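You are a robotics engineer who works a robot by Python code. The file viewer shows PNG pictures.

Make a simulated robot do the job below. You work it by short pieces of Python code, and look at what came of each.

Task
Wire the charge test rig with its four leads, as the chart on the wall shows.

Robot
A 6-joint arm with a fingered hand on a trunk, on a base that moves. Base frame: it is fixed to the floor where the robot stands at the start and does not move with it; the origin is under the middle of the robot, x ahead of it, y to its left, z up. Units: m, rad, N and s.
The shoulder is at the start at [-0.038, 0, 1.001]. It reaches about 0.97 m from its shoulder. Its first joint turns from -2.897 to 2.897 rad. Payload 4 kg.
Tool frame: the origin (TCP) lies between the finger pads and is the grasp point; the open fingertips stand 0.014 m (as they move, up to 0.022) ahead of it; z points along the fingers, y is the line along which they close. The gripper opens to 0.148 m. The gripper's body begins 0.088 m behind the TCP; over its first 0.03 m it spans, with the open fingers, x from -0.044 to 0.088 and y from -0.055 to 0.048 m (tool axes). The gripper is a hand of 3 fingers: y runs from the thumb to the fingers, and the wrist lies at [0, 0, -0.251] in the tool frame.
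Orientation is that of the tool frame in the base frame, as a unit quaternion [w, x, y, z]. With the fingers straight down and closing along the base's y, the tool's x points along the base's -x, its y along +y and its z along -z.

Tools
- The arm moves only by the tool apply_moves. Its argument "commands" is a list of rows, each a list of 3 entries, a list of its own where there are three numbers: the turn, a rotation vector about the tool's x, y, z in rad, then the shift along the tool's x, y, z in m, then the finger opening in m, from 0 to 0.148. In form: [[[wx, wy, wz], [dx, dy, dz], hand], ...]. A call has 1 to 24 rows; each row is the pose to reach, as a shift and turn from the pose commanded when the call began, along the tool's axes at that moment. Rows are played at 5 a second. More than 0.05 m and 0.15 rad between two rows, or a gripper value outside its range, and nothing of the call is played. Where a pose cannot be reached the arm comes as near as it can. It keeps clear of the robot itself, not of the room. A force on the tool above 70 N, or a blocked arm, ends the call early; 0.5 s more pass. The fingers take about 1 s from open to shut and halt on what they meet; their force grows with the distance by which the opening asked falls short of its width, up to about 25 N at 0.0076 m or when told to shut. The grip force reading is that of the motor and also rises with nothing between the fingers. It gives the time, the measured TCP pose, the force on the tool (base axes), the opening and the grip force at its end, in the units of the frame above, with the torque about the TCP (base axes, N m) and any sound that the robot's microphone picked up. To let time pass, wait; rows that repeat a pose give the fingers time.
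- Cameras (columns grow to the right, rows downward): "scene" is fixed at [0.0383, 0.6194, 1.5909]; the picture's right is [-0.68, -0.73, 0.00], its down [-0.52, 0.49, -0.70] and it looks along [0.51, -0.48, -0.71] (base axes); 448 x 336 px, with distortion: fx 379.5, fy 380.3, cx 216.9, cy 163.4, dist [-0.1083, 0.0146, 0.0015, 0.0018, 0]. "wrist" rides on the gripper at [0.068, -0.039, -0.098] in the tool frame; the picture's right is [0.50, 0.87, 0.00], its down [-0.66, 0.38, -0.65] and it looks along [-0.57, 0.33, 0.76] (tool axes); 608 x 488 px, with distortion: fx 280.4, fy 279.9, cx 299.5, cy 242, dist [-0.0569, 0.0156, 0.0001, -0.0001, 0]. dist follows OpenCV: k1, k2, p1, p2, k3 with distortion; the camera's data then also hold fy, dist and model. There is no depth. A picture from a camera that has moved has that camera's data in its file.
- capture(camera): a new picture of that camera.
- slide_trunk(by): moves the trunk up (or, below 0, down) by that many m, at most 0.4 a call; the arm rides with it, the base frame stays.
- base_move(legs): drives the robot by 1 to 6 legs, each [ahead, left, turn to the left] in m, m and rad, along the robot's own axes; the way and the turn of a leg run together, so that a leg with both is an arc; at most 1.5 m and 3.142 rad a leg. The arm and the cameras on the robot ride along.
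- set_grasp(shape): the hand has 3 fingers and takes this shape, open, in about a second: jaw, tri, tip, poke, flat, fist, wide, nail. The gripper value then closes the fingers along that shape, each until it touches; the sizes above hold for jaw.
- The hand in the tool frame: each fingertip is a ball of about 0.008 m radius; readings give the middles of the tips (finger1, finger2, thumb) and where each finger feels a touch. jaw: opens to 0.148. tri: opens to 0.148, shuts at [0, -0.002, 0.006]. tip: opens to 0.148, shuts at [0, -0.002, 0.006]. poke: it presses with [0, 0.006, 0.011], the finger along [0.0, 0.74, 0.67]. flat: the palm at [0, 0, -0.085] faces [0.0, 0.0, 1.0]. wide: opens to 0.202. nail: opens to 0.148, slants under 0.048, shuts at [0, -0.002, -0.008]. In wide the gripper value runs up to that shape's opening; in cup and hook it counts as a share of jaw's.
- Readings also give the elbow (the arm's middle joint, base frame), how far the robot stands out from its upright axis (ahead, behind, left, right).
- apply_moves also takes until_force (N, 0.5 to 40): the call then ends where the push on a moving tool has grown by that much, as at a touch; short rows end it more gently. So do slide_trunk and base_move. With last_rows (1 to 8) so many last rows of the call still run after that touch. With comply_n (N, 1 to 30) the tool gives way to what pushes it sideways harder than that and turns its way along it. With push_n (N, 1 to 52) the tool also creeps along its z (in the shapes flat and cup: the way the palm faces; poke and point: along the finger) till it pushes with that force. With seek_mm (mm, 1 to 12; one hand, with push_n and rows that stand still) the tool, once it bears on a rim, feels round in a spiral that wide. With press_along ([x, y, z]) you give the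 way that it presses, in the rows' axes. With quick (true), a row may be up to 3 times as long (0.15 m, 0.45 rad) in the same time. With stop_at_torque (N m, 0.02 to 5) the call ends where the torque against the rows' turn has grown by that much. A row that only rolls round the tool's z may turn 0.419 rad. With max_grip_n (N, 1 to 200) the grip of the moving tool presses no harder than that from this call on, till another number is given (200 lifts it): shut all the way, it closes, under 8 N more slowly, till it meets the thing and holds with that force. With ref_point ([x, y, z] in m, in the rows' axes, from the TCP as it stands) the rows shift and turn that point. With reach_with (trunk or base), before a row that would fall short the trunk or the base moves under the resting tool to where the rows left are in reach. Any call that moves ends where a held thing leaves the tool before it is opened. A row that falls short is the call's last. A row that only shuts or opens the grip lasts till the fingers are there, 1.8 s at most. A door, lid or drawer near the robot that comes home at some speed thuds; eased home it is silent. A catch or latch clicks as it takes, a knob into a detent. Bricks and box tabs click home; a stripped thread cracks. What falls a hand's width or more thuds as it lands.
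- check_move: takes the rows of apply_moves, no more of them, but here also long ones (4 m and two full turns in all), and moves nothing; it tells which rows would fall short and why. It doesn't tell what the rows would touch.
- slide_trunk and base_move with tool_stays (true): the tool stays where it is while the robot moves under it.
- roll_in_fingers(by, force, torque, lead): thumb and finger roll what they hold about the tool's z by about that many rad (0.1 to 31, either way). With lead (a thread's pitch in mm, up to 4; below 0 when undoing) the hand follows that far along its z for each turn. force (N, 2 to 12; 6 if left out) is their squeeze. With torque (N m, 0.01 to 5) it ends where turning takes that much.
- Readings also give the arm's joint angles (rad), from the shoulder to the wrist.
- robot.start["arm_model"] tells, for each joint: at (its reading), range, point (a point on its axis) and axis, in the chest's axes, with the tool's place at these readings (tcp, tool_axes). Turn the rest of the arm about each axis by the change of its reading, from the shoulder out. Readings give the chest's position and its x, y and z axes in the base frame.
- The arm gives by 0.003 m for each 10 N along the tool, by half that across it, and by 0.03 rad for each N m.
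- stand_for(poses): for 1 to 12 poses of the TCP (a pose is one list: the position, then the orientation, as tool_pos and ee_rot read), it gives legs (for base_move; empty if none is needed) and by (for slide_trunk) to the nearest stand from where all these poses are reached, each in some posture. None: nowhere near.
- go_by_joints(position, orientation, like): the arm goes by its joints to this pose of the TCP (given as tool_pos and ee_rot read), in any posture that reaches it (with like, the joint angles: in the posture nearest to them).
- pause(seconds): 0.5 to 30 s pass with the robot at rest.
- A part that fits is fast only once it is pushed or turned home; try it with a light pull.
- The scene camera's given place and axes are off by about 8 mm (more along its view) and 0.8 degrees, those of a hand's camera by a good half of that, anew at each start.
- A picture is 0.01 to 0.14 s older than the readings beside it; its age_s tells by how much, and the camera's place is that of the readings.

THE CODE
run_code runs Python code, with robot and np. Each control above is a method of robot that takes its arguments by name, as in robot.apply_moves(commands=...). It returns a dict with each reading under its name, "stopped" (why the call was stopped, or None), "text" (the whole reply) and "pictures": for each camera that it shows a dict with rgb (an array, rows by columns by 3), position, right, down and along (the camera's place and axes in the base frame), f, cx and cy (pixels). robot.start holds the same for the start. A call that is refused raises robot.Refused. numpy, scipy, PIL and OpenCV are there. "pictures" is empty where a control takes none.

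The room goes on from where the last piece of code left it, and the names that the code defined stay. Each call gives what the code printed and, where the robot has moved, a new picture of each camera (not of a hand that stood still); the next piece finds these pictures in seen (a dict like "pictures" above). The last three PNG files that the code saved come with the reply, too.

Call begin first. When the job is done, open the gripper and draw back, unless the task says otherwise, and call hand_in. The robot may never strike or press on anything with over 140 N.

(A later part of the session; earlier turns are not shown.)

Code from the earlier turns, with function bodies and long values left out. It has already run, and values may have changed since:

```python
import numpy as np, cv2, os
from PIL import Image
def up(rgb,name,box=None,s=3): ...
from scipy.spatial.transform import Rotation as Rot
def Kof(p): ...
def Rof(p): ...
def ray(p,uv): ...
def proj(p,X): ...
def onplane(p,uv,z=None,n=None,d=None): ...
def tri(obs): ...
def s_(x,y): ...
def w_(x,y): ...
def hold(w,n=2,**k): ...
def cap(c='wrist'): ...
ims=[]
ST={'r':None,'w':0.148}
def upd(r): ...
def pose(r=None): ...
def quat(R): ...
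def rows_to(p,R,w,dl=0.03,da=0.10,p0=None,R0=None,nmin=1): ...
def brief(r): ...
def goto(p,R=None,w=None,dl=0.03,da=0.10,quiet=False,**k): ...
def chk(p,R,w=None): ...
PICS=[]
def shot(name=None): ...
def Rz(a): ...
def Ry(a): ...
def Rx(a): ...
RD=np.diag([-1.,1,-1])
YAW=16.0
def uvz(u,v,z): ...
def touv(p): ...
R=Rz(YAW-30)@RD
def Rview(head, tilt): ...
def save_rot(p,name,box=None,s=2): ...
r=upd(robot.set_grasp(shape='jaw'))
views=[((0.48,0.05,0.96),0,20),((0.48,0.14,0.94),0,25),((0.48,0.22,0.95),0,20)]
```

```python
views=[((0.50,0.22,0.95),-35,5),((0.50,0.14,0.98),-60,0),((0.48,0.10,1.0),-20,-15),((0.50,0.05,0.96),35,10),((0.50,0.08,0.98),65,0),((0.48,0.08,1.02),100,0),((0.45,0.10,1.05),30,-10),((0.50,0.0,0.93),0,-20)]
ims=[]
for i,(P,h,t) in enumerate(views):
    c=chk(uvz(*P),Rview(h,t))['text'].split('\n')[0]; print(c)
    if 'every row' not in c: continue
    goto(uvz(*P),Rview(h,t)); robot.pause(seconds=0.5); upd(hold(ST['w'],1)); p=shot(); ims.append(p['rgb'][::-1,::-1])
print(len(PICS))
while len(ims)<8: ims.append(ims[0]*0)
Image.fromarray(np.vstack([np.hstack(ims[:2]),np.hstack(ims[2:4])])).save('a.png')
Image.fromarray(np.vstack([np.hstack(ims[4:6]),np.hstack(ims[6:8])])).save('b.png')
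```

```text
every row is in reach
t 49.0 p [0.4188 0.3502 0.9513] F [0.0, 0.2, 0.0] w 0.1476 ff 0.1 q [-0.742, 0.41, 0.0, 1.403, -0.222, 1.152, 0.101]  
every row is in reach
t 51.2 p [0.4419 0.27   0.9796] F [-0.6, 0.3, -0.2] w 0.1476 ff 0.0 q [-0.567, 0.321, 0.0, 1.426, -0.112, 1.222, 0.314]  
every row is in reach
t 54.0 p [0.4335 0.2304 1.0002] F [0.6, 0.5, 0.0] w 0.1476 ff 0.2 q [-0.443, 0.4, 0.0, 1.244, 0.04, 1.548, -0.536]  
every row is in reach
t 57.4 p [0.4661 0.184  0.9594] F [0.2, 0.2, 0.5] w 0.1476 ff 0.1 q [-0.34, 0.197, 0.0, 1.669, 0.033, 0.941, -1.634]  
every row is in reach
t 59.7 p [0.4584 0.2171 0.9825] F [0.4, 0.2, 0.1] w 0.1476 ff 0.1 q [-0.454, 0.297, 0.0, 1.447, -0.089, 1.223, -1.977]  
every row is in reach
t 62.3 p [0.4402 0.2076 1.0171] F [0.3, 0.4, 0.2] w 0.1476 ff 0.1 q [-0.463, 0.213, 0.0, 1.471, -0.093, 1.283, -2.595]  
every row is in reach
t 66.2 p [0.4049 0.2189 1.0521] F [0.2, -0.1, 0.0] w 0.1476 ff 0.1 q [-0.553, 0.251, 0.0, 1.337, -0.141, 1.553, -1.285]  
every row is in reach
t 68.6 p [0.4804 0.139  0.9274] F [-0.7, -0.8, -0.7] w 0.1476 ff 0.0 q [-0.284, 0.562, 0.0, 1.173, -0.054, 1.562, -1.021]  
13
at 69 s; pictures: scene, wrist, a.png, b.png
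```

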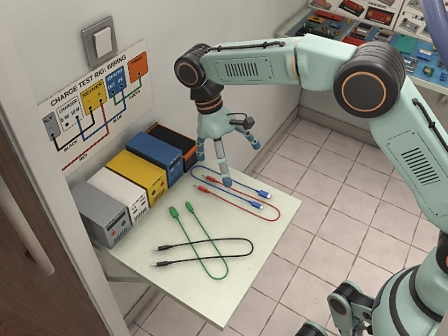

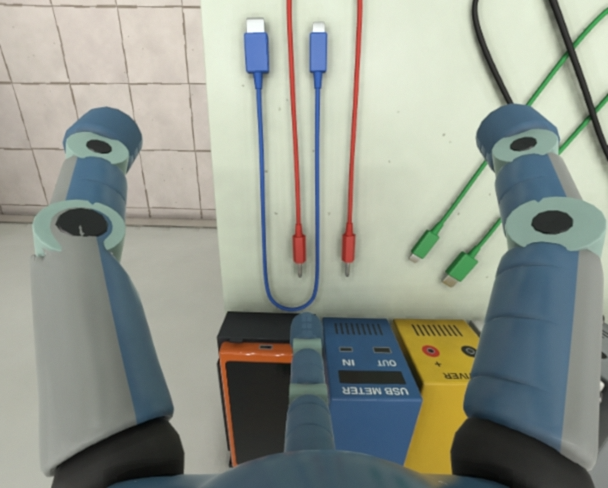

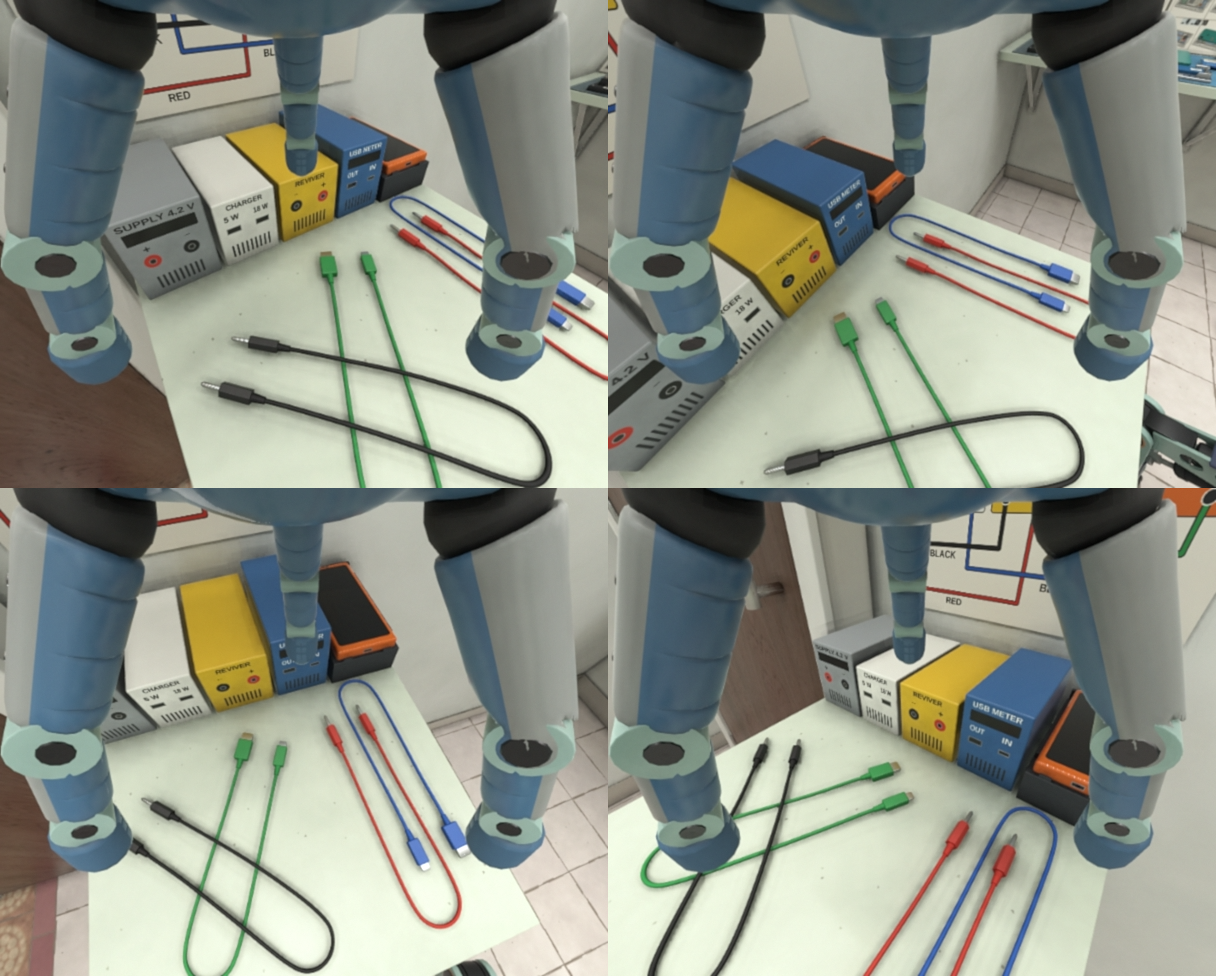

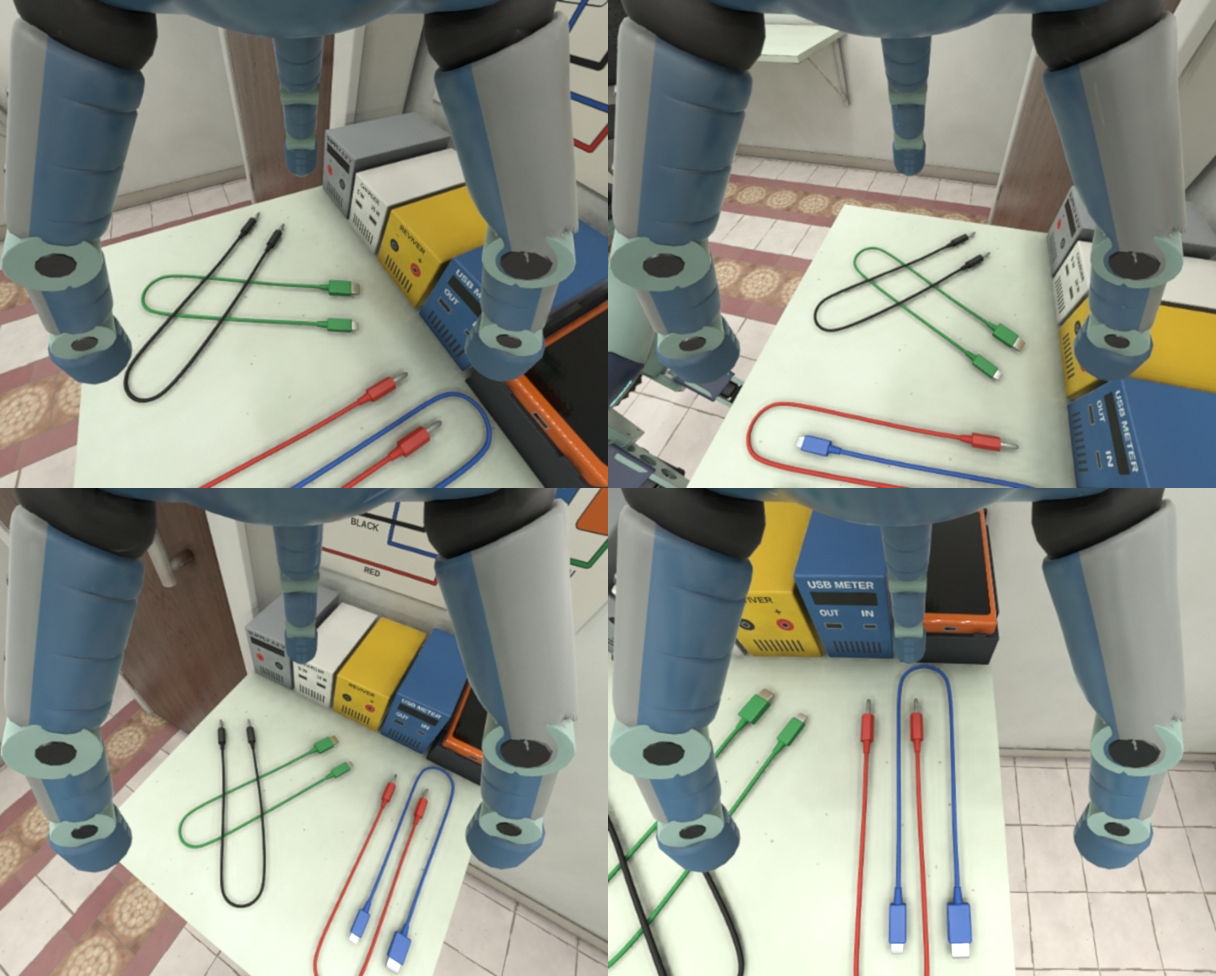

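```python
from scipy.optimize import least_squares
def r2(x,y,s=2): return np.array([607-((x+.5)/s-.5),487-((y+.5)/s-.5)])
def r1(x,y): return np.array([607-x%608,487-y%488],float)
OBS={}
def add(i,d,f):
    for k,xy in d.items(): OBS.setdefault(k,{})[i]=f(*xy)
add(2,{'S-':(249,511),'C5':(319,512),'C18':(371,513),'R-':(443,513),'R+':(506,514),'OUT':(581,516),'IN':(638,517),'PH':(762,518),'c5':(372,129),'c18':(417,128),'cR-':(477,127),'cR+':(530,126),'cPH':(745,125),'cS-':(311,131),'k1':(432,902),'k2':(252,848)},r2)
add(3,{'S+':(330,519),'S-':(392,520),'C5':(468,521),'C18':(525,522),'R-':(601,522),'R+':(667,523),'OUT':(746,524),'IN':(804,524),'PH':(930,525),'cS+':(395,157),'cS-':(445,155),'c5':(506,154),'cR+':(661,153),'cOUT':(724,152),'cIN':(769,153),'k1':(709,929),'k2':(480,874)},r2)
add(4,{'S+':(488,497),'S-':(552,498),'C5':(629,500),'C18':(686,501),'R-':(762,502),'R+':(826,504),'OUT':(902,506),'cS+':(520,113),'c18':(683,113),'cR-':(747,114),'cR+':(800,115),'k1':(966,894)},r2)
add(5,{'S+':(153,261),'S-':(192,246),'C5':(235,229),'C18':(262,218),'R-':(297,205),'R+':(323,196),'OUT':(353,185),'IN':(372,177)},r1)
add(6,{'S+':(621,437),'S-':(671,390),'C18':(752,314),'R-':(788,281),'R+':(814,256),'OUT':(843,230),'IN':(859,215)},r1)
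add(7,{'S-':(119,716),'C5':(159,705),'C18':(187,697),'R-':(223,687),'R+':(255,679),'OUT':(290,670),'PH':(364,649)},r1)
add(8,{'S+':(828,677),'S-':(846,686),'R-':(917,715),'R+':(939,725),'OUT':(974,741),'IN':(1003,752),'PH':(1078,785)},r1)
add(9,{'S+':(331,170),'S-':(342,184),'R-':(395,244),'R+':(416,270),'OUT':(446,305),'PH':(540,420)},r1)
add(10,{'OUT':(1092,415),'IN':(1099,460)},r1)
add(11,{'S+':(260,657),'S-':(278,665),'R-':(347,698),'R+':(370,709),'OUT':(401,722),'IN':(422,733)},r1)
add(12,{'R+':(785,625),'OUT':(834,626),'IN':(870,626),'PH':(950,628)},r1)
for i,p in enumerate(PICS):
    print(i,p['tR'].T@(p['position']-p['tp']),Rot.from_matrix(p['tR'].T@Rof(p)).as_rotvec())
```

```text
0 [ 0.0667 -0.0394 -0.0969] [-0.6446 -0.3711  1.0037]
1 [ 0.0674 -0.0395 -0.0983] [-0.6459 -0.3725  0.9999]
2 [ 0.0678 -0.0406 -0.0987] [-0.6457 -0.3724  1.0036]
3 [ 0.0672 -0.0391 -0.0979] [-0.6456 -0.3739  0.9995]
4 [ 0.0668 -0.04   -0.0968] [-0.6468 -0.3701  1.0007]
5 [ 0.0665 -0.0403 -0.0968] [-0.6479 -0.3733  0.9979]
6 [ 0.0677 -0.0385 -0.0993] [-0.6465 -0.3741  1.0011]
7 [ 0.068  -0.0402 -0.098 ] [-0.6459 -0.3712  1.0012]
8 [ 0.0682 -0.0405 -0.0986] [-0.6454 -0.3738  1.0022]
9 [ 0.0664 -0.042  -0.0971] [-0.6448 -0.3716  1.0018]
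10 [ 0.0689 -0.0401 -0.0985] [-0.6481 -0.3732  0.9997]
11 [ 0.0674 -0.0392 -0.0977] [-0.6484 -0.3752  1.0031]
12 [ 0.0675 -0.0405 -0.0982] [-0.6456 -0.3745  0.9991]
at 69 s; pictures: none, as the robot has not moved
```

```python
CT0=np.mean([p['tR'].T@(p['position']-p['tp']) for p in PICS],0)
CR0=Rot.from_matrix([p['tR'].T@Rof(p) for p in PICS]).mean().as_matrix()
print(CT0,CR0)
def ortho(R): u,s,v=np.linalg.svd(R); return u@v
def camwith(p,x,mode='pic',dx=None):
    if mode=='pic': o=np.array(p['position']);R=ortho(Rof(p))
    else: o=p['tp']+p['tR']@CT0;R=p['tR']@CR0
    o=o+R@x[:3];R=R@Rot.from_rotvec(x[3:6]).as_matrix()
    if dx is not None: o=o+dx[:3];R=Rot.from_rotvec(dx[3:]).as_matrix()@R
    q=dict(p);q['position']=o;q['right'],q['down'],q['along']=R.T;return q
def refine_blob(p,uv,rad):
    g=p['rgb'].astype(float).max(2)
    uv=np.array(uv,float)
    for it in range(6):
        x0,y0=int(round(uv[0])),int(round(uv[1]));R=int(rad+3)
        if x0-R<0 or y0-R<0 or x0+R>=608 or y0+R>=488: return None
        ys,xs=np.mgrid[y0-R:y0+R+1,x0-R:x0+R+1];pt=g[y0-R:y0+R+1,x0-R:x0+R+1]
        d=np.hypot(xs-uv[0],ys-uv[1]);m=np.clip(rad+.5-d,0,1)
        bg=np.median(pt[(d>rad-.5)&(d<rad+1.5)]);w=np.clip(bg-pt-0.25*(bg-pt[m>0].min()),0,None)*m
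        if w.sum()<=0: return None
        uv=np.array([(w*xs).sum(),(w*ys).sum()])/w.sum()
    return uv
def BA(OBS,mode,perimg=None,x0=None):
    keys=[k for k in OBS if len(OBS[k])>=2]
    X0=np.array([tri([(PICS[i],uv) for i,uv in OBS[k].items()])[0] for k in keys])
    idx=sorted({i for k in keys for i in OBS[k]})
    byimg={i:[(j,OBS[k][i]) for j,k in enumerate(keys) if i in OBS[k]] for i in idx}
    n=len(keys)
    def f(z):
        X=z[6:6+3*n].reshape(-1,3);res=[]
        for m,i in enumerate(idx):
            dx=z[6+3*n+6*m:12+3*n+6*m] if perimg else None
            c=camwith(PICS[i],z[:6],mode,dx);js=[j for j,_ in byimg[i]]
            res.append((np.atleast_2d(proj(c,X[js]))-np.array([u for _,u in byimg[i]])).ravel()/0.3)
        res.append(z[:3]/0.005);res.append(z[3:6]/0.01)
        if perimg: res.append((z[6+3*n:].reshape(-1,6)/np.array([perimg[0]]*3+[perimg[1]]*3)).ravel())
        return np.concatenate(res)
    z0=np.r_[np.zeros(6),X0.ravel(),np.zeros(6*len(idx) if perimg else 0)]
    s=least_squares(f,z0,loss='soft_l1',x_scale=0.001)
    no=sum(len(v) for v in byimg.values())*2
    print(mode,'rms px',np.sqrt(np.mean(s.fun[:no]**2))*.3,'x',s.x[:6],'sd',np.sqrt(np.diag(np.linalg.inv(s.jac.T@s.jac))[:6]))
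    return s.x[:6],dict(zip(keys,s.x[6:6+3*n].reshape(-1,3))),(dict(zip(idx,s.x[6+3*n:].reshape(-1,6))) if perimg else None)
xa,LM,_=BA(OBS,'pic');xb,_,_=BA(OBS,'tool')
for k,v in LM.items(): print(k,touv(v))
```

```text
[ 0.0674 -0.04   -0.0979] [[ 0.4998 -0.6549 -0.5668]
 [ 0.8661  0.3777  0.3274]
 [-0.0003 -0.6546  0.756 ]]
pic rms px 0.893967334026014 x [-0.0023 -0.0001 -0.0005 -0.0068 -0.0055  0.002 ] sd [0.0004 0.0006 0.0004 0.0016 0.0016 0.0012]
tool rms px 0.765693512203366 x [-0.0034 -0.0008  0.0004 -0.0051  0.0004  0.0047] sd [0.0004 0.0006 0.0004 0.0016 0.0013 0.0008]
S- [0.635  0.2502 0.8656]
C5 [0.6308 0.2078 0.8671]
C18 [0.6318 0.1788 0.8661]
R- [0.6318 0.1386 0.8654]
R+ [0.6292 0.1044 0.866 ]
OUT [0.6287 0.0633 0.8652]
IN [0.6269 0.0332 0.8661]
PH [ 0.6257 -0.0332  0.8647]
c5 [0.8018 0.2043 1.0588]
c18 [0.7999 0.1737 1.0583]
cR- [0.7954 0.1332 1.0579]
cR+ [0.7962 0.099  1.0582]
cS- [0.8034 0.2461 1.0588]
k1 [0.461  0.1066 0.8209]
k2 [0.4772 0.1753 0.8213]
S+ [0.635  0.2831 0.8662]
cS+ [0.7971 0.2784 1.0573]
at 69 s; pictures: none, as the robot has not moved
```

```python
def meancam(p):
    o=(np.array(p['position'])+p['tp']+p['tR']@CT0)/2;R=ortho(Rof(p)+p['tR']@CR0)
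    q=dict(p);q['position']=o;q['right'],q['down'],q['along']=R.T;return q
_cw=camwith
def camwith(p,x,mode='mean',dx=None):
    if mode=='mean': return _cw(meancam(p),x,'pic',dx)
    return _cw(p,x,mode,dx)
XC,LM,DX=BA(OBS,'mean',(0.0005,0.0015))
# specks on the table: detect and cluster
ZT=(LM['k1'][2]+LM['k2'][2])/2
cands=[]
for i,p in enumerate(PICS):
    g=p['rgb'].astype(np.float32).mean(2); bg=cv2.medianBlur(p['rgb'],9).astype(np.float32).mean(2)
    d=cv2.GaussianBlur(bg-g,(0,0),0.7); mx=cv2.dilate(d,np.ones((7,7)))
    mn=cv2.erode(bg,np.ones((11,11)))
    c=camwith(p,XC,'mean',DX.get(i))
    for y,x in zip(*np.where((d==mx)&(d>7)&(mn>185))):
        X=touv(onplane(c,(x,y),ZT))
        if 0.33<X[0]<0.63 and -0.07<X[1]<0.31:
            uv=refine_blob(p,(x,y),2.2)
            if uv is not None: cands.append((i,uv,X))
used=set();ns=0
for a,(i,uv,X) in enumerate(cands):
    if a in used: continue
    grp=[b for b,(j,_,Y) in enumerate(cands) if np.linalg.norm(X-Y)<0.0035 and b not in used]
    ii=[cands[b][0] for b in grp]
    if len(set(ii))>=4 and len(set(ii))==len(ii):
        used|=set(grp);OBS['t%d'%ns]={cands[b][0]:cands[b][1] for b in grp};ns+=1
OBS.pop('k1',None);OBS.pop('k2',None)
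print('specks',ns)
def lmrad(k,c,X):
    d=(X-c['position'])@c['along']
    s={'S-':.0075,'R-':.0075,'S+':.003,'R+':.003,'C5':.008,'C18':.008,'OUT':.008,'IN':.006,'PH':.006}.get(k,.0045)
    return max(2.2,280*s/d)
for k in OBS:
    if k[0]=='t': continue
    for i in list(OBS[k]):
        c=camwith(PICS[i],XC,'mean',DX.get(i))
        X=LM.get(k)
        if X is None: continue
        uv=refine_blob(PICS[i],OBS[k][i],lmrad(k,c,X))
        if uv is not None and np.linalg.norm(uv-OBS[k][i])<1.2: OBS[k][i]=uv
XC,LM,DX=BA(OBS,'mean',(0.0005,0.0015))
for k,v in LM.items(): print(k,touv(v),len(OBS[k]))
for i in DX: print(i,DX[i])
```

```text
mean rms px 0.5643302081689879 x [-0.0026  0.0018 -0.0005 -0.0008 -0.0018  0.0019] sd [0.0008 0.001  0.001  0.0023 0.0025 0.0029]
specks 10
mean rms px 0.42758877496031306 x [-0.0018  0.0003  0.0004 -0.003  -0.0074  0.004 ] sd [0.0005 0.0008 0.0008 0.0015 0.0016 0.0021]
S- [0.6349 0.2498 0.8648] 9
C5 [0.6321 0.2079 0.8653] 5
C18 [0.6324 0.1785 0.8645] 6
R- [0.6312 0.1384 0.8648] 9
R+ [0.6293 0.1043 0.8649] 10
OUT [0.6279 0.0631 0.8648] 11
IN [0.6259 0.0334 0.8655] 8
PH [ 0.6245 -0.0329  0.8648] 6
c5 [0.7997 0.2029 1.0565] 2
c18 [0.7983 0.1726 1.0565] 2
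cR- [0.7965 0.1325 1.0565] 2
cR+ [0.7952 0.0984 1.0565] 3
cS- [0.8016 0.2443 1.0565] 2
S+ [0.6356 0.2835 0.8647] 7
cS+ [0.802  0.2782 1.0564] 2
t0 [0.3562 0.0034 0.8204] 4
t1 [0.4609 0.1065 0.8203] 13
t2 [0.3699 0.1785 0.8203] 5
t3 [0.445  0.0698 0.8203] 9
t4 [0.4809 0.0664 0.8203] 11
t5 [0.507  0.153  0.8202] 11
t6 [0.4662 0.1124 0.8202] 7
t7 [0.5847 0.1688 0.82  ] 7
t8 [0.5663 0.2688 0.8194] 8
t9 [0.5748 0.2384 0.8197] 8
0 [ 0.     -0.     -0.     -0.0001  0.     -0.0002]
1 [ 0.0001  0.0003 -0.0001  0.0012 -0.     -0.0004]
2 [ 0.0003  0.0002 -0.0001 -0.0004  0.0003 -0.0003]
3 [-0.0003 -0.0004 -0.0002 -0.0007 -0.0002 -0.0001]
4 [ 0.0003 -0.0001  0.0001 -0.0005  0.0004  0.0003]
5 [-0.0001  0.0005 -0.0002  0.0005  0.0007  0.0012]
6 [-0.0008 -0.0002  0.0007  0.0003 -0.0003 -0.0005]
7 [-0.0001 -0.0001  0.0003 -0.0006 -0.0002  0.0002]
8 [ 0.0003  0.0004 -0.0002  0.0024  0.0003 -0.002 ]
9 [-0.0001 -0.0005 -0.0007 -0.0017 -0.0001  0.    ]
10 [-0.0003 -0.0002  0.0004  0.0004  0.001   0.0002]
11 [ 0.0002  0.0001 -0.0002 -0.0002 -0.0005  0.0011]
12 [ 0.0003 -0.0001  0.0003 -0.0002 -0.0005 -0.0002]
at 69 s; pictures: none, as the robot has not moved
```

```python
def resid():
    out=[]
    for k in LM:
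        for i,uv in OBS[k].items():
            e=proj(camwith(PICS[i],XC,'mean',DX[i]),LM[k])-uv
            out.append((np.linalg.norm(e),k,i,e))
    return sorted(out,key=lambda t:-t[0])
for e in resid()[:8]: print(e)
for e,k,i,_ in resid():
    if e>1.0: del OBS[k][i]
XC,LM,DX=BA(OBS,'mean',(0.0005,0.0015))
SK=['S+','S-','C5','C18','R-','R+','OUT','IN','PH']
P=np.array([LM[k] for k in SK]);a=np.polyfit(P[:,1],P[:,0],1);YAW=float(np.degrees(np.arctan(-a[0])));print('YAW',YAW)
for k in SK: print(k,touv(LM[k]))
ZT=float(np.mean([LM[k][2] for k in LM if k[0]=='t']));print(ZT)
def cam(i):
    p=PICS[i] if isinstance(i,(int,np.integer)) else i
    return camwith(p,XC,'mean',p.get('dx',DX.get(i) if isinstance(i,(int,np.integer)) else None))
def rect(c,O,ex,ey,w,h,res):
    xs,ys=np.meshgrid(np.arange(int(round(w/res)))*res,np.arange(int(round(h/res)))*res)
    X=O+xs[...,None]*ex+ys[...,None]*ey
    Xc=(X-c['position'])@Rof(c);x=Xc[...,0]/Xc[...,2];y=Xc[...,1]/Xc[...,2];r2_=x*x+y*y;k1,k2,p1,p2,k3=c['dist']
    f=1+k1*r2_+k2*r2_**2
    mx=c['f']*(x*f+2*p1*x*y+p2*(r2_+2*x*x))+c['cx'];my=c['fy']*(y*f+p1*(r2_+2*y*y)+2*p2*x*y)+c['cy']
    mx[Xc[...,2]<0.01]=-10
    return cv2.remap(c['rgb'],mx.astype(np.float32),my.astype(np.float32),cv2.INTER_CUBIC)
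def topview(c,u0,u1,v0,v1,z,res=0.0002,grid=0.01):
    im=rect(c,uvz(u1,v1,z),uvz(0,-1,0),uvz(-1,0,0),v1-v0,u1-u0,res).copy()
    if grid:
        ov=im.copy()
        for u in np.arange(np.ceil(u0/grid),u1/grid)*grid:
            y=int(round((u1-u)/res));cv2.line(ov,(0,y),(im.shape[1],y),(255,0,255),1);cv2.putText(im,'%d'%round(u*1000),(0,y-2),0,0.35,(0,0,0),1)
        for v in np.arange(np.ceil(v0/grid),v1/grid)*grid:
            x=int(round((v1-v)/res));cv2.line(ov,(x,0),(x,im.shape[0]),(255,0,255),1);cv2.putText(im,'%d'%round(v*1000),(x+1,10),0,0.35,(0,0,0),1)
        im=cv2.addWeighted(im,0.75,ov,0.25,0)
    return im
def faceview(c,u,v0,v1,z0,z1,res=0.0002,grid=0.01):
    im=rect(c,uvz(u,v1,z1),uvz(0,-1,0),np.array([0,0,-1.]),v1-v0,z1-z0,res).copy()
    if grid:
        ov=im.copy()
        for z in np.arange(np.ceil(z0/grid),z1/grid)*grid:
            y=int(round((z1-z)/res));cv2.line(ov,(0,y),(im.shape[1],y),(255,0,255),1);cv2.putText(im,'%d'%round(z*1000),(0,y-2),0,0.35,(0,0,0),1)
        for v in np.arange(np.ceil(v0/grid),v1/grid)*grid:
            x=int(round((v1-v)/res));cv2.line(ov,(x,0),(x,im.shape[0]),(255,0,255),1);cv2.putText(im,'%d'%round(v*1000),(x+1,10),0,0.35,(0,0,0),1)
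        im=cv2.addWeighted(im,0.75,ov,0.25,0)
    return im
def sv(im,n): Image.fromarray(im).save(n)
UF=float(np.mean([touv(LM[k])[0] for k in SK]));print(UF)
sv(topview(cam(12),0.36,0.63,-0.06,0.19,ZT+0.004,0.00022),'a.png')
sv(np.vstack([faceview(cam(3),UF,-0.05,0.35,0.81,0.93,0.00028),faceview(cam(4),UF,-0.05,0.35,0.81,0.93,0.00028)]),'b.png')
sv(topview(cam(1),0.30,0.82,-0.08,0.40,ZT+0.002,0.0005,0.02),'c.png')
```

```text
(np.float64(3.5308935395708607), 'R-', 8, array([3.2766, 1.3158]))
(np.float64(3.2630557739173436), 'PH', 7, array([-3.2338, -0.4357]))
(np.float64(2.191855877042707), 'S-', 8, array([1.198 , 1.8355]))
(np.float64(2.0567564636254927), 'OUT', 11, array([ 2.0567, -0.0144]))
(np.float64(1.838347768646994), 'IN', 6, array([-1.7689,  0.5005]))
(np.float64(1.7175951647900272), 'OUT', 5, array([1.6328, 0.533 ]))
(np.float64(1.6584681625217108), 'R+', 7, array([ 1.654, -0.121]))
(np.float64(1.627381556201435), 'S+', 9, array([1.621 , 0.1439]))
mean rms px 0.1837023670052219 x [-0.0018  0.0003  0.0005 -0.0029 -0.0077  0.0047] sd [0.0005 0.0007 0.0008 0.0015 0.0016 0.0021]
YAW 13.924843016526522
S+ [0.6246 0.306  0.865 ]
S- [0.6252 0.2724 0.8651]
C5 [0.6239 0.2305 0.8655]
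C18 [0.6251 0.2012 0.8648]
R- [0.6257 0.1612 0.8649]
R+ [0.6249 0.127  0.8649]
OUT [0.6251 0.0858 0.8647]
IN [0.6242 0.0561 0.8654]
PH [ 0.6248 -0.0103  0.8649]
0.8200853516166571
0.6248203023518021
at 69 s; pictures: a.png, b.png, c.png
```

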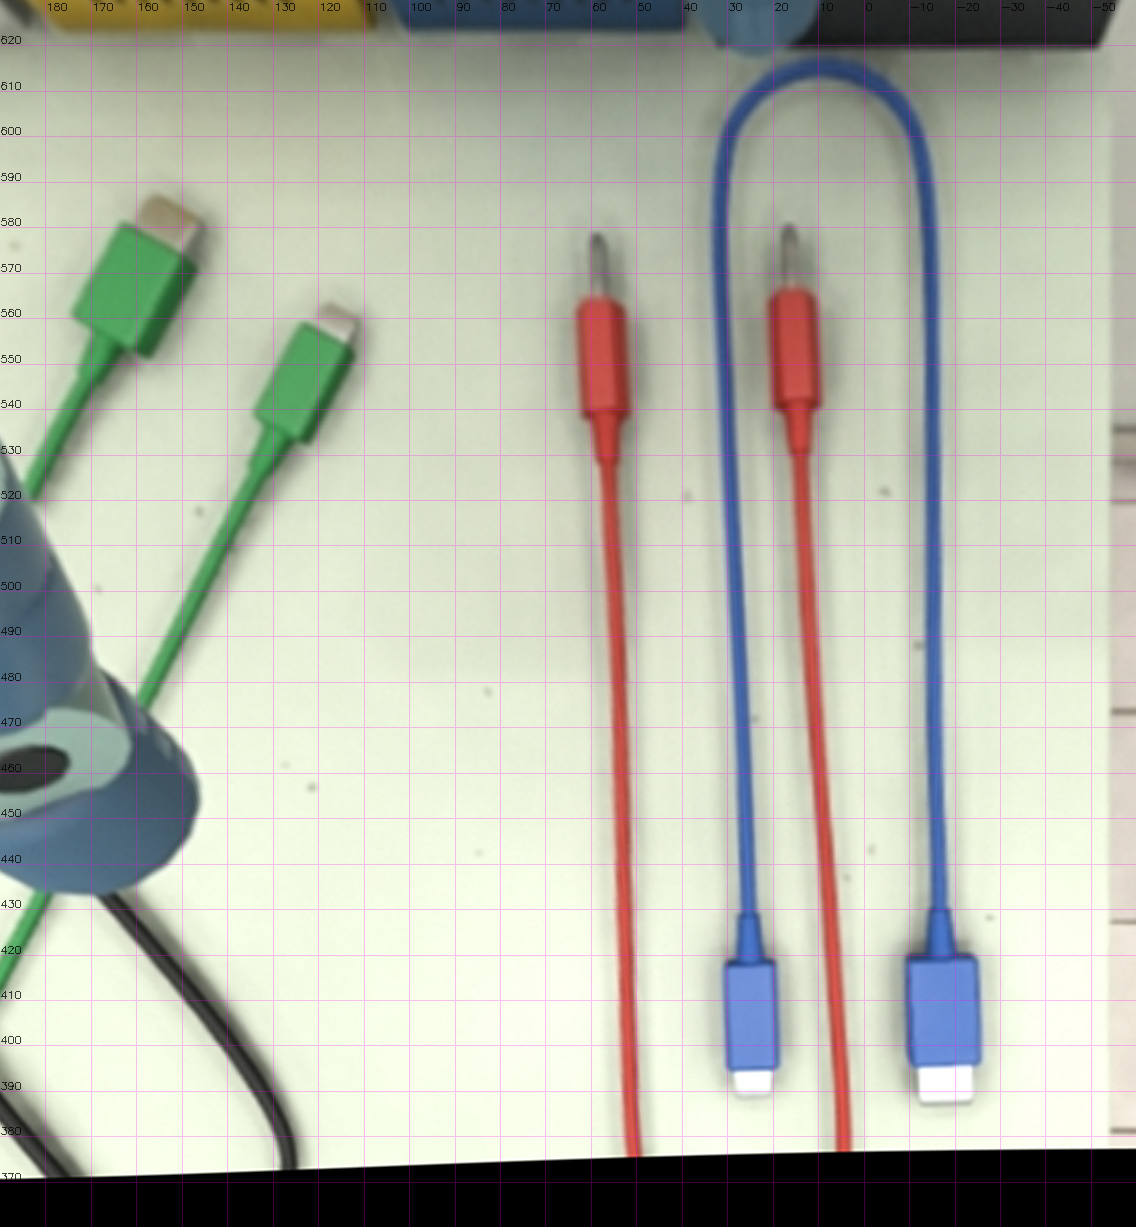

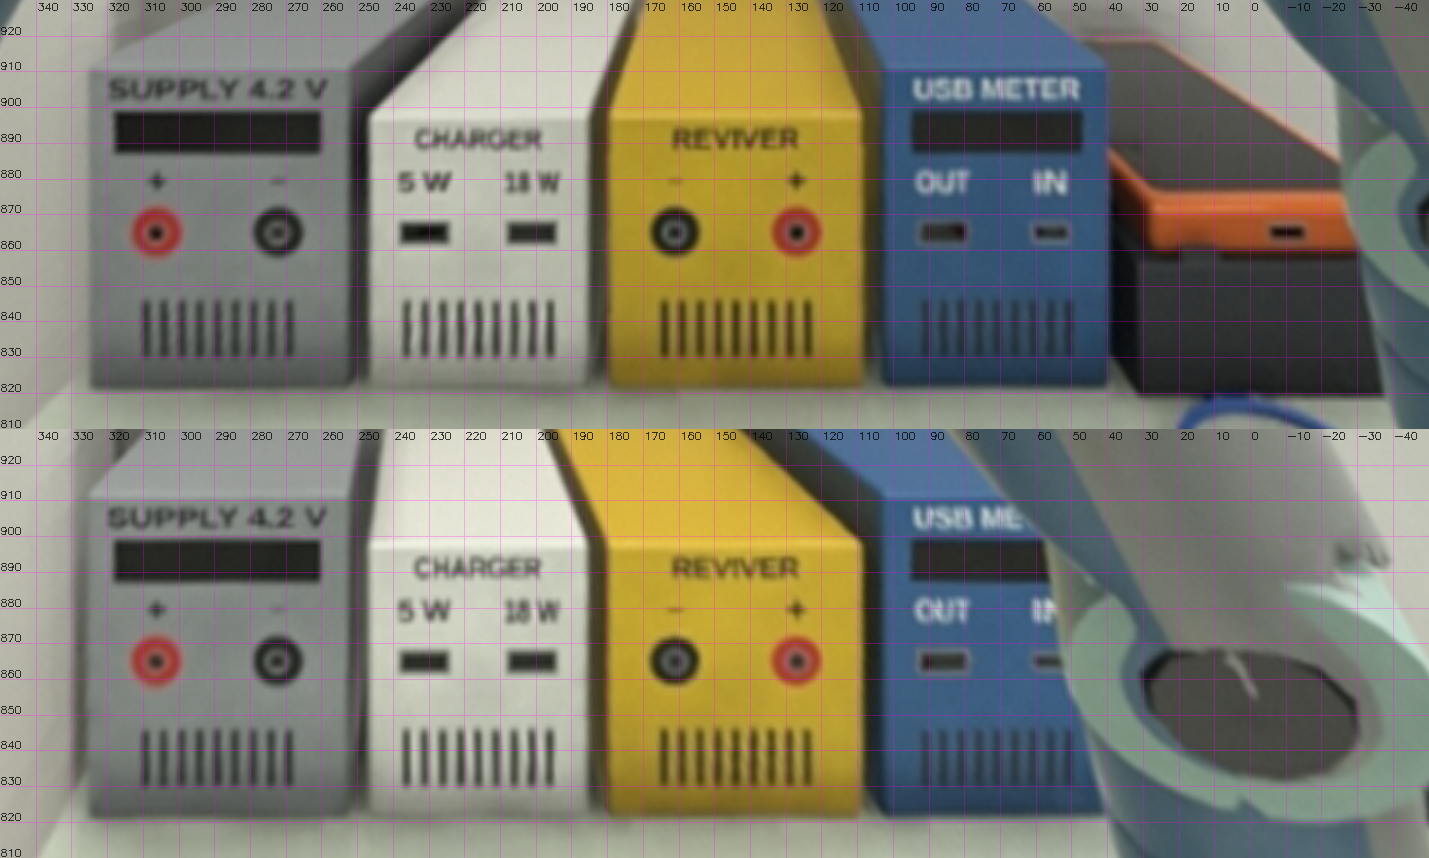

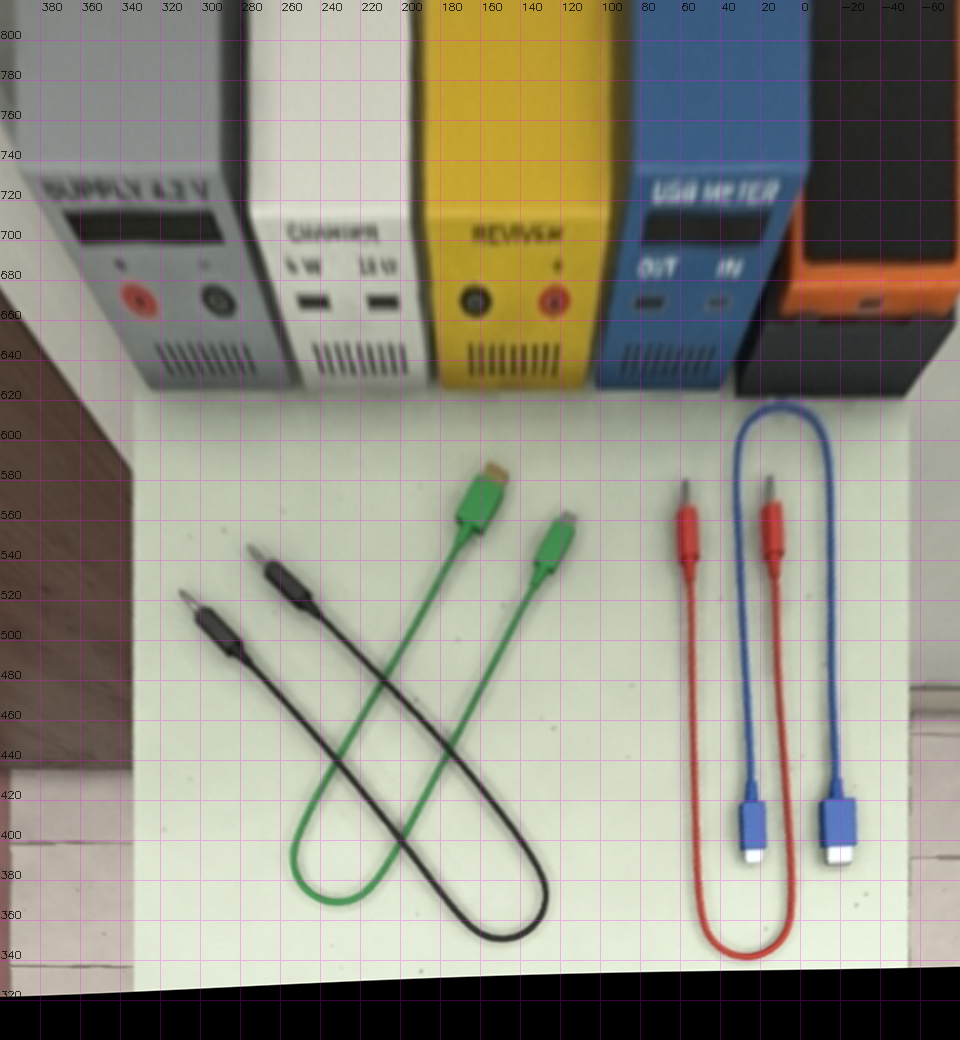

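```python
CT=CT0+CR0@XC[:3];CR=CR0@Rot.from_rotvec(XC[3:]).as_matrix()
def toolcam(p):
    q=dict(p);q['position']=CT;q['right'],q['down'],q['along']=CR.T;return q
goto(uvz(0.47,0.14,0.95),Rview(0,-20))
def gridded(im,x1,y0,res,sx=-1,step=0.01,lab=1000):
    ov=im.copy();h,w=im.shape[:2]
    for k in range(-30,31):
        x=int(round((k*step-x1)/res*sx));y=int(round((k*step-y0)/res))
        if 0<=x<w: cv2.line(ov,(x,0),(x,h),(255,0,255),1);cv2.putText(im,'%d'%round(k*step*lab),(x+1,10),0,0.35,(0,0,0),1)
        if 0<=y<h: cv2.line(ov,(0,y),(w,y),(255,0,255),1);cv2.putText(im,'%d'%round(k*step*lab),(0,y-2),0,0.35,(0,0,0),1)
    return cv2.addWeighted(im,0.8,ov,0.2,0)
out=[];HP={}
for sh,w in [('jaw',0.03),('jaw',0.014),('nail',0.014)]:
    upd(robot.set_grasp(shape=sh));ST['w']=w;r=upd(hold(w,6));p=shot();HP[(sh,w)]=p;print(sh,w,r['fingertips'])
    row=[]
    for x in (0.0,0.009):
        im=rect(toolcam(p),np.array([x,-0.075,-0.09]),np.array([0,1.,0]),np.array([0,0,1.]),0.09,0.115,0.0002).copy()
        row.append(gridded(im,-0.075,-0.09,0.0002,1))
    out.append(np.vstack(row))
sv(np.hstack(out),'a.png')
up(HP[('jaw',0.014)]['rgb'],'b.png',(120,160,500,400),3.5)
```

```text
t 70.8 p [0.4213 0.2483 0.9543] F [-0.1, 0.3, -0.2] w 0.1476 ff 0.0 q [-0.496, 0.513, 0.0, 1.213, -0.002, 1.58, -0.791]  
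jaw 0.03 [[0.0199, 0.0107, 0.0058], [-0.0199, 0.0118, 0.0065], [-0.0003, -0.0237, 0.0064]]
jaw 0.014 [[0.0135, 0.0078, 0.0063], [-0.0118, 0.0072, 0.0059], [-0.0008, -0.0153, 0.0062]]
nail 0.014 [[0.0137, 0.008, -0.0084], [-0.0129, 0.0073, -0.0079], [-0.0007, -0.016, -0.0078]]
at 84 s; pictures: scene, wrist, a.png, b.png
```

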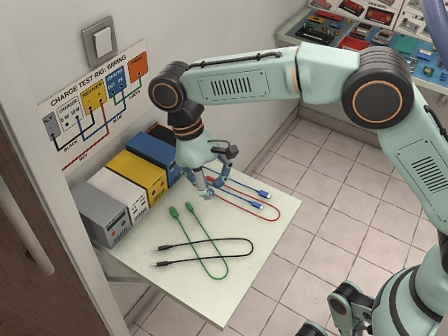

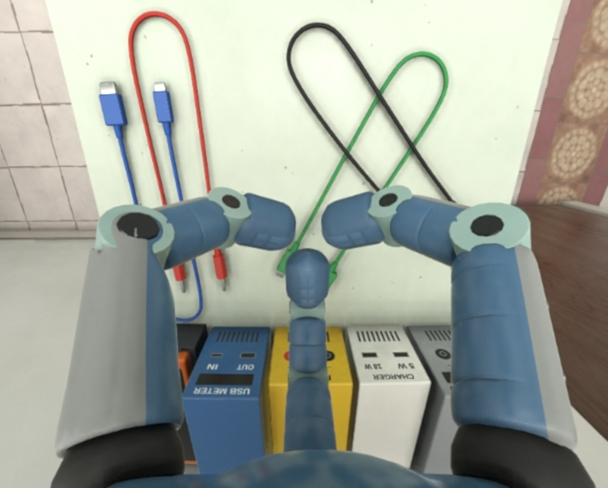

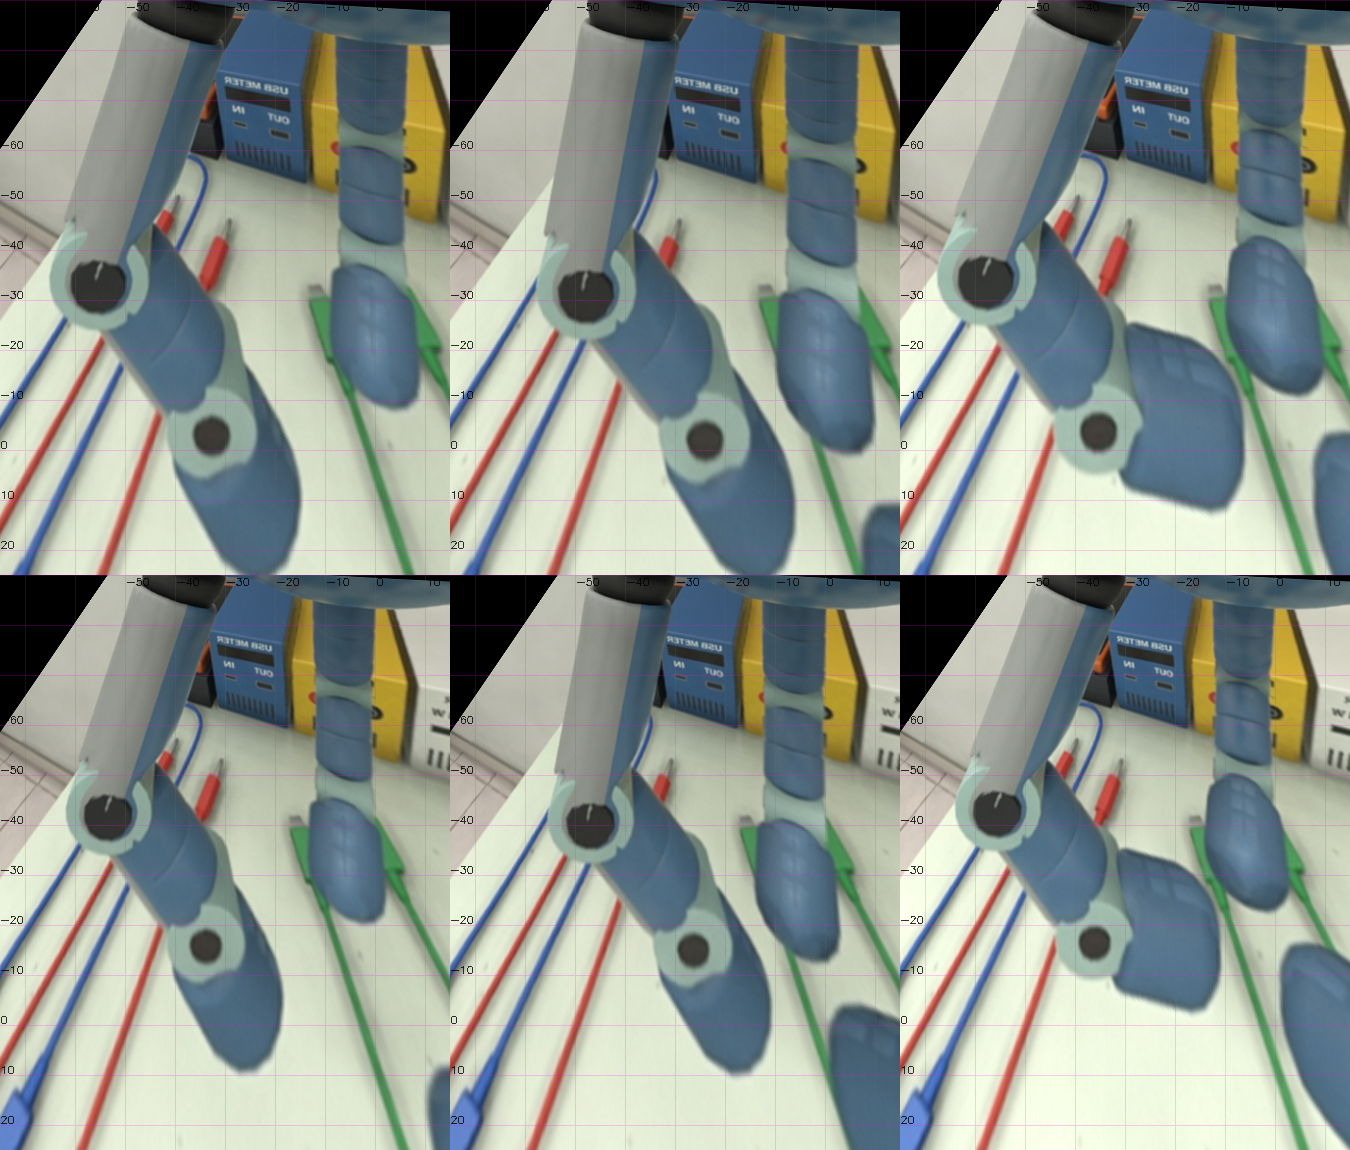

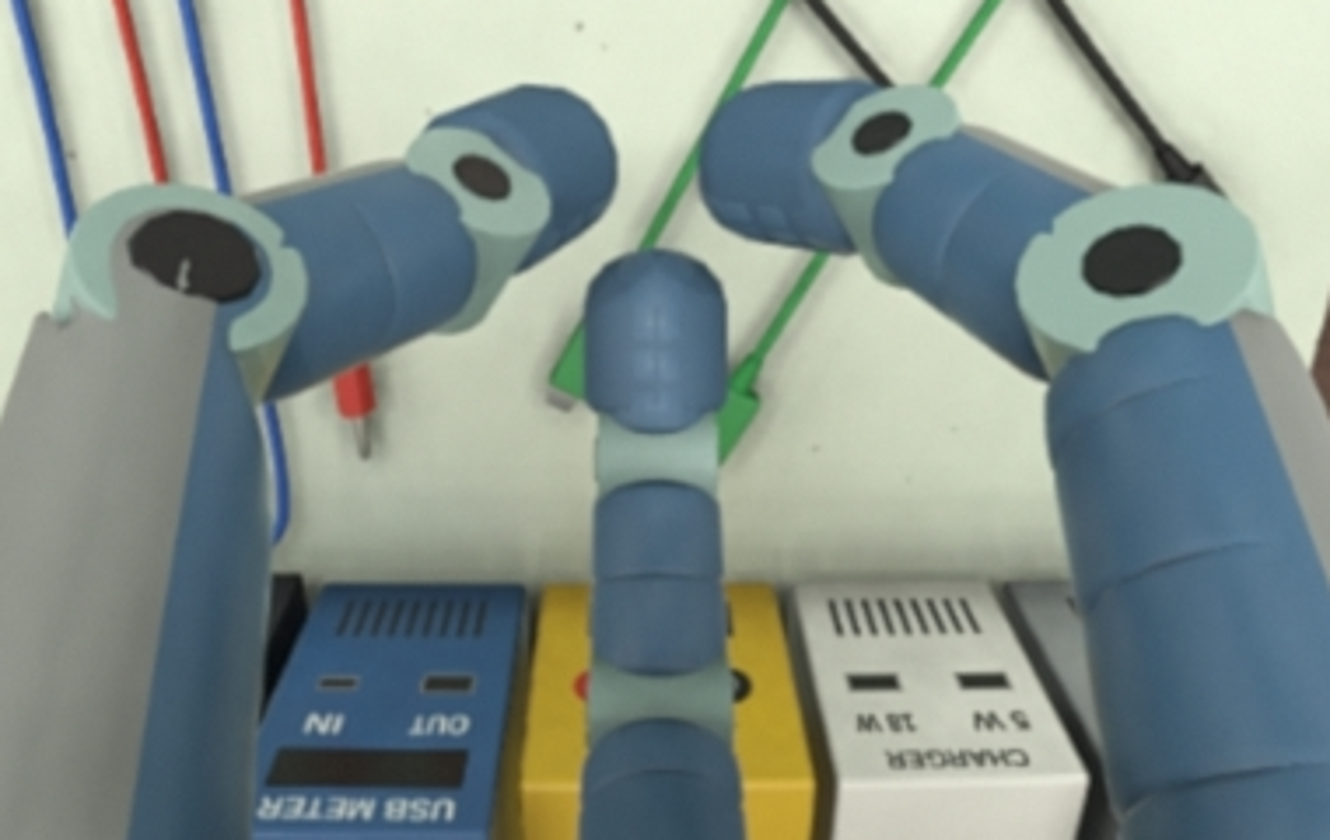

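```python
AM=robot.start['arm_model'];JI=[0,1,3,4,5,6]
def chest(r=None):
    r=r or ST['r'];return np.array(r['chest position']),ortho(np.array(r['chest axes']).T)
def fk(q,r=None,pts=False):
    R=np.eye(3);t=np.zeros(3);P=[]
    for j in JI:
        a=np.array(AM['axis'][j]);a=a/np.linalg.norm(a);p=np.array(AM['point'][j])
        P.append(R@p+t)
        Rj=Rot.from_rotvec(a*(q[j]-AM['at'][j])).as_matrix();t=t+R@(p-Rj@p);R=R@Rj
    c,C=chest(r)
    if pts: return np.array([c+C@x for x in P])
    return c+C@(R@np.array(AM['tcp'])+t),C@R@ortho(np.array(AM['tool_axes']).T)
print(fk(ST['r']['joint angles'])[0],pose()[0],Rot.from_matrix(fk(ST['r']['joint angles'])[1].T@pose()[1]).as_rotvec(),chest()[0])
def ik(p,R,q0=None):
    q0=np.array(q0 if q0 is not None else ST['r']['joint angles'],float)
    def f(x):
        q=q0.copy();q[JI]=x;a,B=fk(q);return np.r_[a-p,0.3*Rot.from_matrix(B.T@R).as_rotvec(),1e-4*(x-q0[JI])]
    s=least_squares(f,q0[JI]);q=q0.copy();q[JI]=s.x;return q,np.linalg.norm(s.fun[:6])
FDIR={'f1':30.,'f2':150.,'th':-90.}
def RC(head,tilt,top='f1',roll=0):
    # plug heading (deg from rig normal), hand leaned back by tilt, finger 'top' in front/on top
    return Rz(YAW+head)@Rx(roll)@Ry(-tilt)@np.diag([1.,-1,-1])@Rz(-FDIR[top])
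for top in ['f1','th']:
  for nm,(u,v,z,h) in {'S+':(.6,.306,.865,0),'R-':(.6,.161,.865,0),'IN':(.6,.056,.865,0),'PH':(.6,-.01,.865,0),'red':(.545,.057,.83,0),'blk':(.5,.29,.83,44),'grn':(.56,.16,.83,-28),'mid':(.45,.1,.83,0)}.items():
    q,e=ik(uvz(u,v,z),RC(h,45,top),[-.5,.3,0,1.7,-.5,.5,1.2 if top=='f1' else -2.5]);print(top,nm,q,round(e,4))
ims=[PICS[i]['rgb'][::-1,::-1] for i in (8,11,9,4)]
up(np.hstack([i[:300,100:400] for i in ims]),'a.png',None,1.6)
```

```text
[0.4226 0.2489 0.954 ] [0.4215 0.2482 0.9542] [0.0004 0.0023 0.002 ] [-0.0671 -0.0004  1.0067]
f1 S+ [-0.8383  0.5833  0.      1.633  -1.4813  0.514   2.8466] 0.0
f1 R- [-0.5814  0.4259  0.      1.883  -1.9057  0.3273  3.1297] 0.0
f1 IN [-0.358   0.3658  0.      1.964   0.6673 -0.2033  0.4182] 0.0
f1 PH [-0.2099  0.3543  0.      1.9713  0.0161 -0.1615  0.9762] 0.0
f1 red [-0.3694  0.3534  0.      2.1595  0.3832 -0.3673  0.722 ] 0.0
f1 blk [-0.6229  0.4251  0.      2.0524 -0.7214 -0.2934  1.3795] 0.0
f1 grn [-0.744   0.5407  0.      1.8339 -1.5084  0.744   3.2574] 0.0
f1 mid [-0.5404  0.2491  0.      2.4317  0.5398 -0.5565  0.7111] 0.0
th S+ [-0.8382  0.5832  0.      1.6334 -1.4819  0.5139 -1.3416] 0.0
th R- [-0.5813  0.4258  0.      1.8833 -1.9067  0.3273 -1.0581] 0.0
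th IN [-0.3578  0.3658  0.      1.9642  0.666  -0.2035 -3.7694] 0.0
th PH [-0.2097  0.3543  0.      1.9714  0.0153 -0.1618 -3.2119] 0.0
th red [-0.3692  0.3534  0.      2.1597  0.3826 -0.3675 -3.4663] 0.0
th blk [-0.6226  0.4252  0.      2.0524 -0.7215 -0.2936 -2.8094] 0.0
th grn [-0.744   0.5406  0.      1.8343 -1.5088  0.7441 -0.9309] 0.0
th mid [-0.5401  0.2491  0.      2.4319  0.5393 -0.5568 -3.4773] 0.0
at 84 s; pictures: a.png
```

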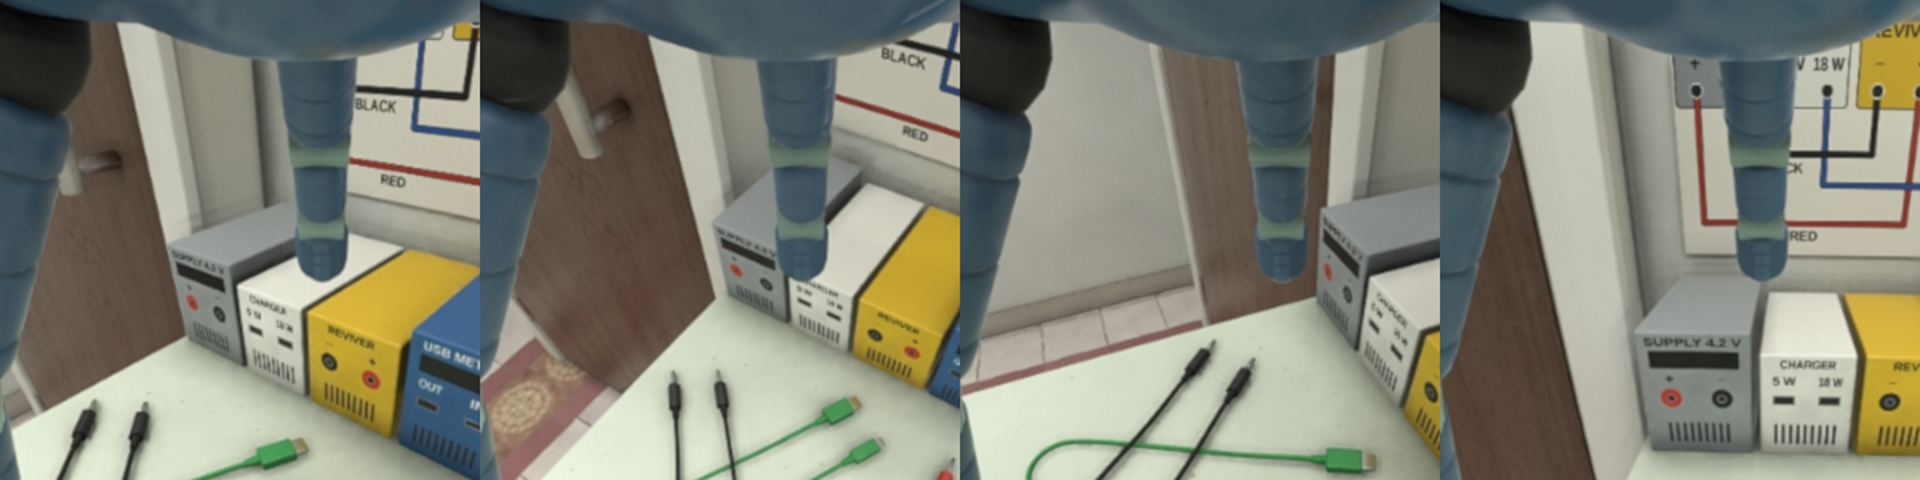

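```python
def cr(x,y): return r1((x%480)/1.6+100,y/1.6)
for k,(a,b) in {'handle end':((70,190),(590,155)),'handle foot':((112,160),(620,108))}.items():
    X,e=tri([(cam(8),cr(*a)),(cam(11),cr(*b))]);print(k,touv(X),e)
# door / frame edge (vertical line): intersect horizontal bearings
def bearing(c,uv):
    o,d=ray(c,uv);return touv(o)[:2],touv(d)[:2]/np.linalg.norm(d[:2])
L=[bearing(cam(8),cr(138,100)),bearing(cam(11),cr(666,100)),bearing(cam(4),cr(1538,200))]
A=sum(np.eye(2)-np.outer(d,d) for o,d in L);b=sum((np.eye(2)-np.outer(d,d))@o for o,d in L);print('frame edge',np.linalg.solve(A,b))
upd(robot.set_grasp(shape='jaw'));ST['w']=0.1
goto(uvz(0.47,0.12,0.98),Rview(0,0))
r=upd(robot.slide_trunk(by=-0.14,tool_stays=True));print(r['text'])
```

```text
handle end [0.6226 0.4579 0.9342] [array([ 0.4, -0.3]), array([-0.4,  0.4])]
handle foot [0.6772 0.4678 0.9494] [array([ 0.1, -0.1]), array([-0.1,  0.1])]
frame edge [0.6716 0.3936]
t 86.6 p [0.4281 0.2282 0.98  ] F [0.0, -0.4, 0.0] w 0.1006 ff 0.1 q [-0.508, 0.241, 0.0, 1.548, -0.106, 1.185, -0.752]  
t: 89.0
tool_pos: [0.4277, 0.2282, 0.9802]
ee_rot: [-0.001, 0.139, 0.99, -0.003]
wrist_force: [-0.1, 1.1, -0.7]
moment: [0.04, 0.03, 0.0]
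gripper_width: 0.0991
finger_force: 0.2
shape: jaw
fingertips: [[0.0499, 0.0291, 0.0049], [-0.0497, 0.0292, 0.0055], [0.0002, -0.0579, 0.0057]]
joint angles: [-0.597, 0.099, 0.0, 1.29, -0.141, 1.552, -0.707]
elbow: [0.1369, 0.0405, 1.1988]
trunk travel left (down, up): [-0.01, 0.307]
robot x, y, heading: [-0.0006, 0.0027, -0.001]
stands out: [0.508, 0.309, 0.344, 0.26]
chest position: [-0.0424, -0.0002, 0.8654]
chest axes: [[0.9699, 0.0, -0.2433], [0.0, 1.0, 0.0], [0.2433, 0.0, 0.9699]]
at 89 s; pictures: scene, wrist
```

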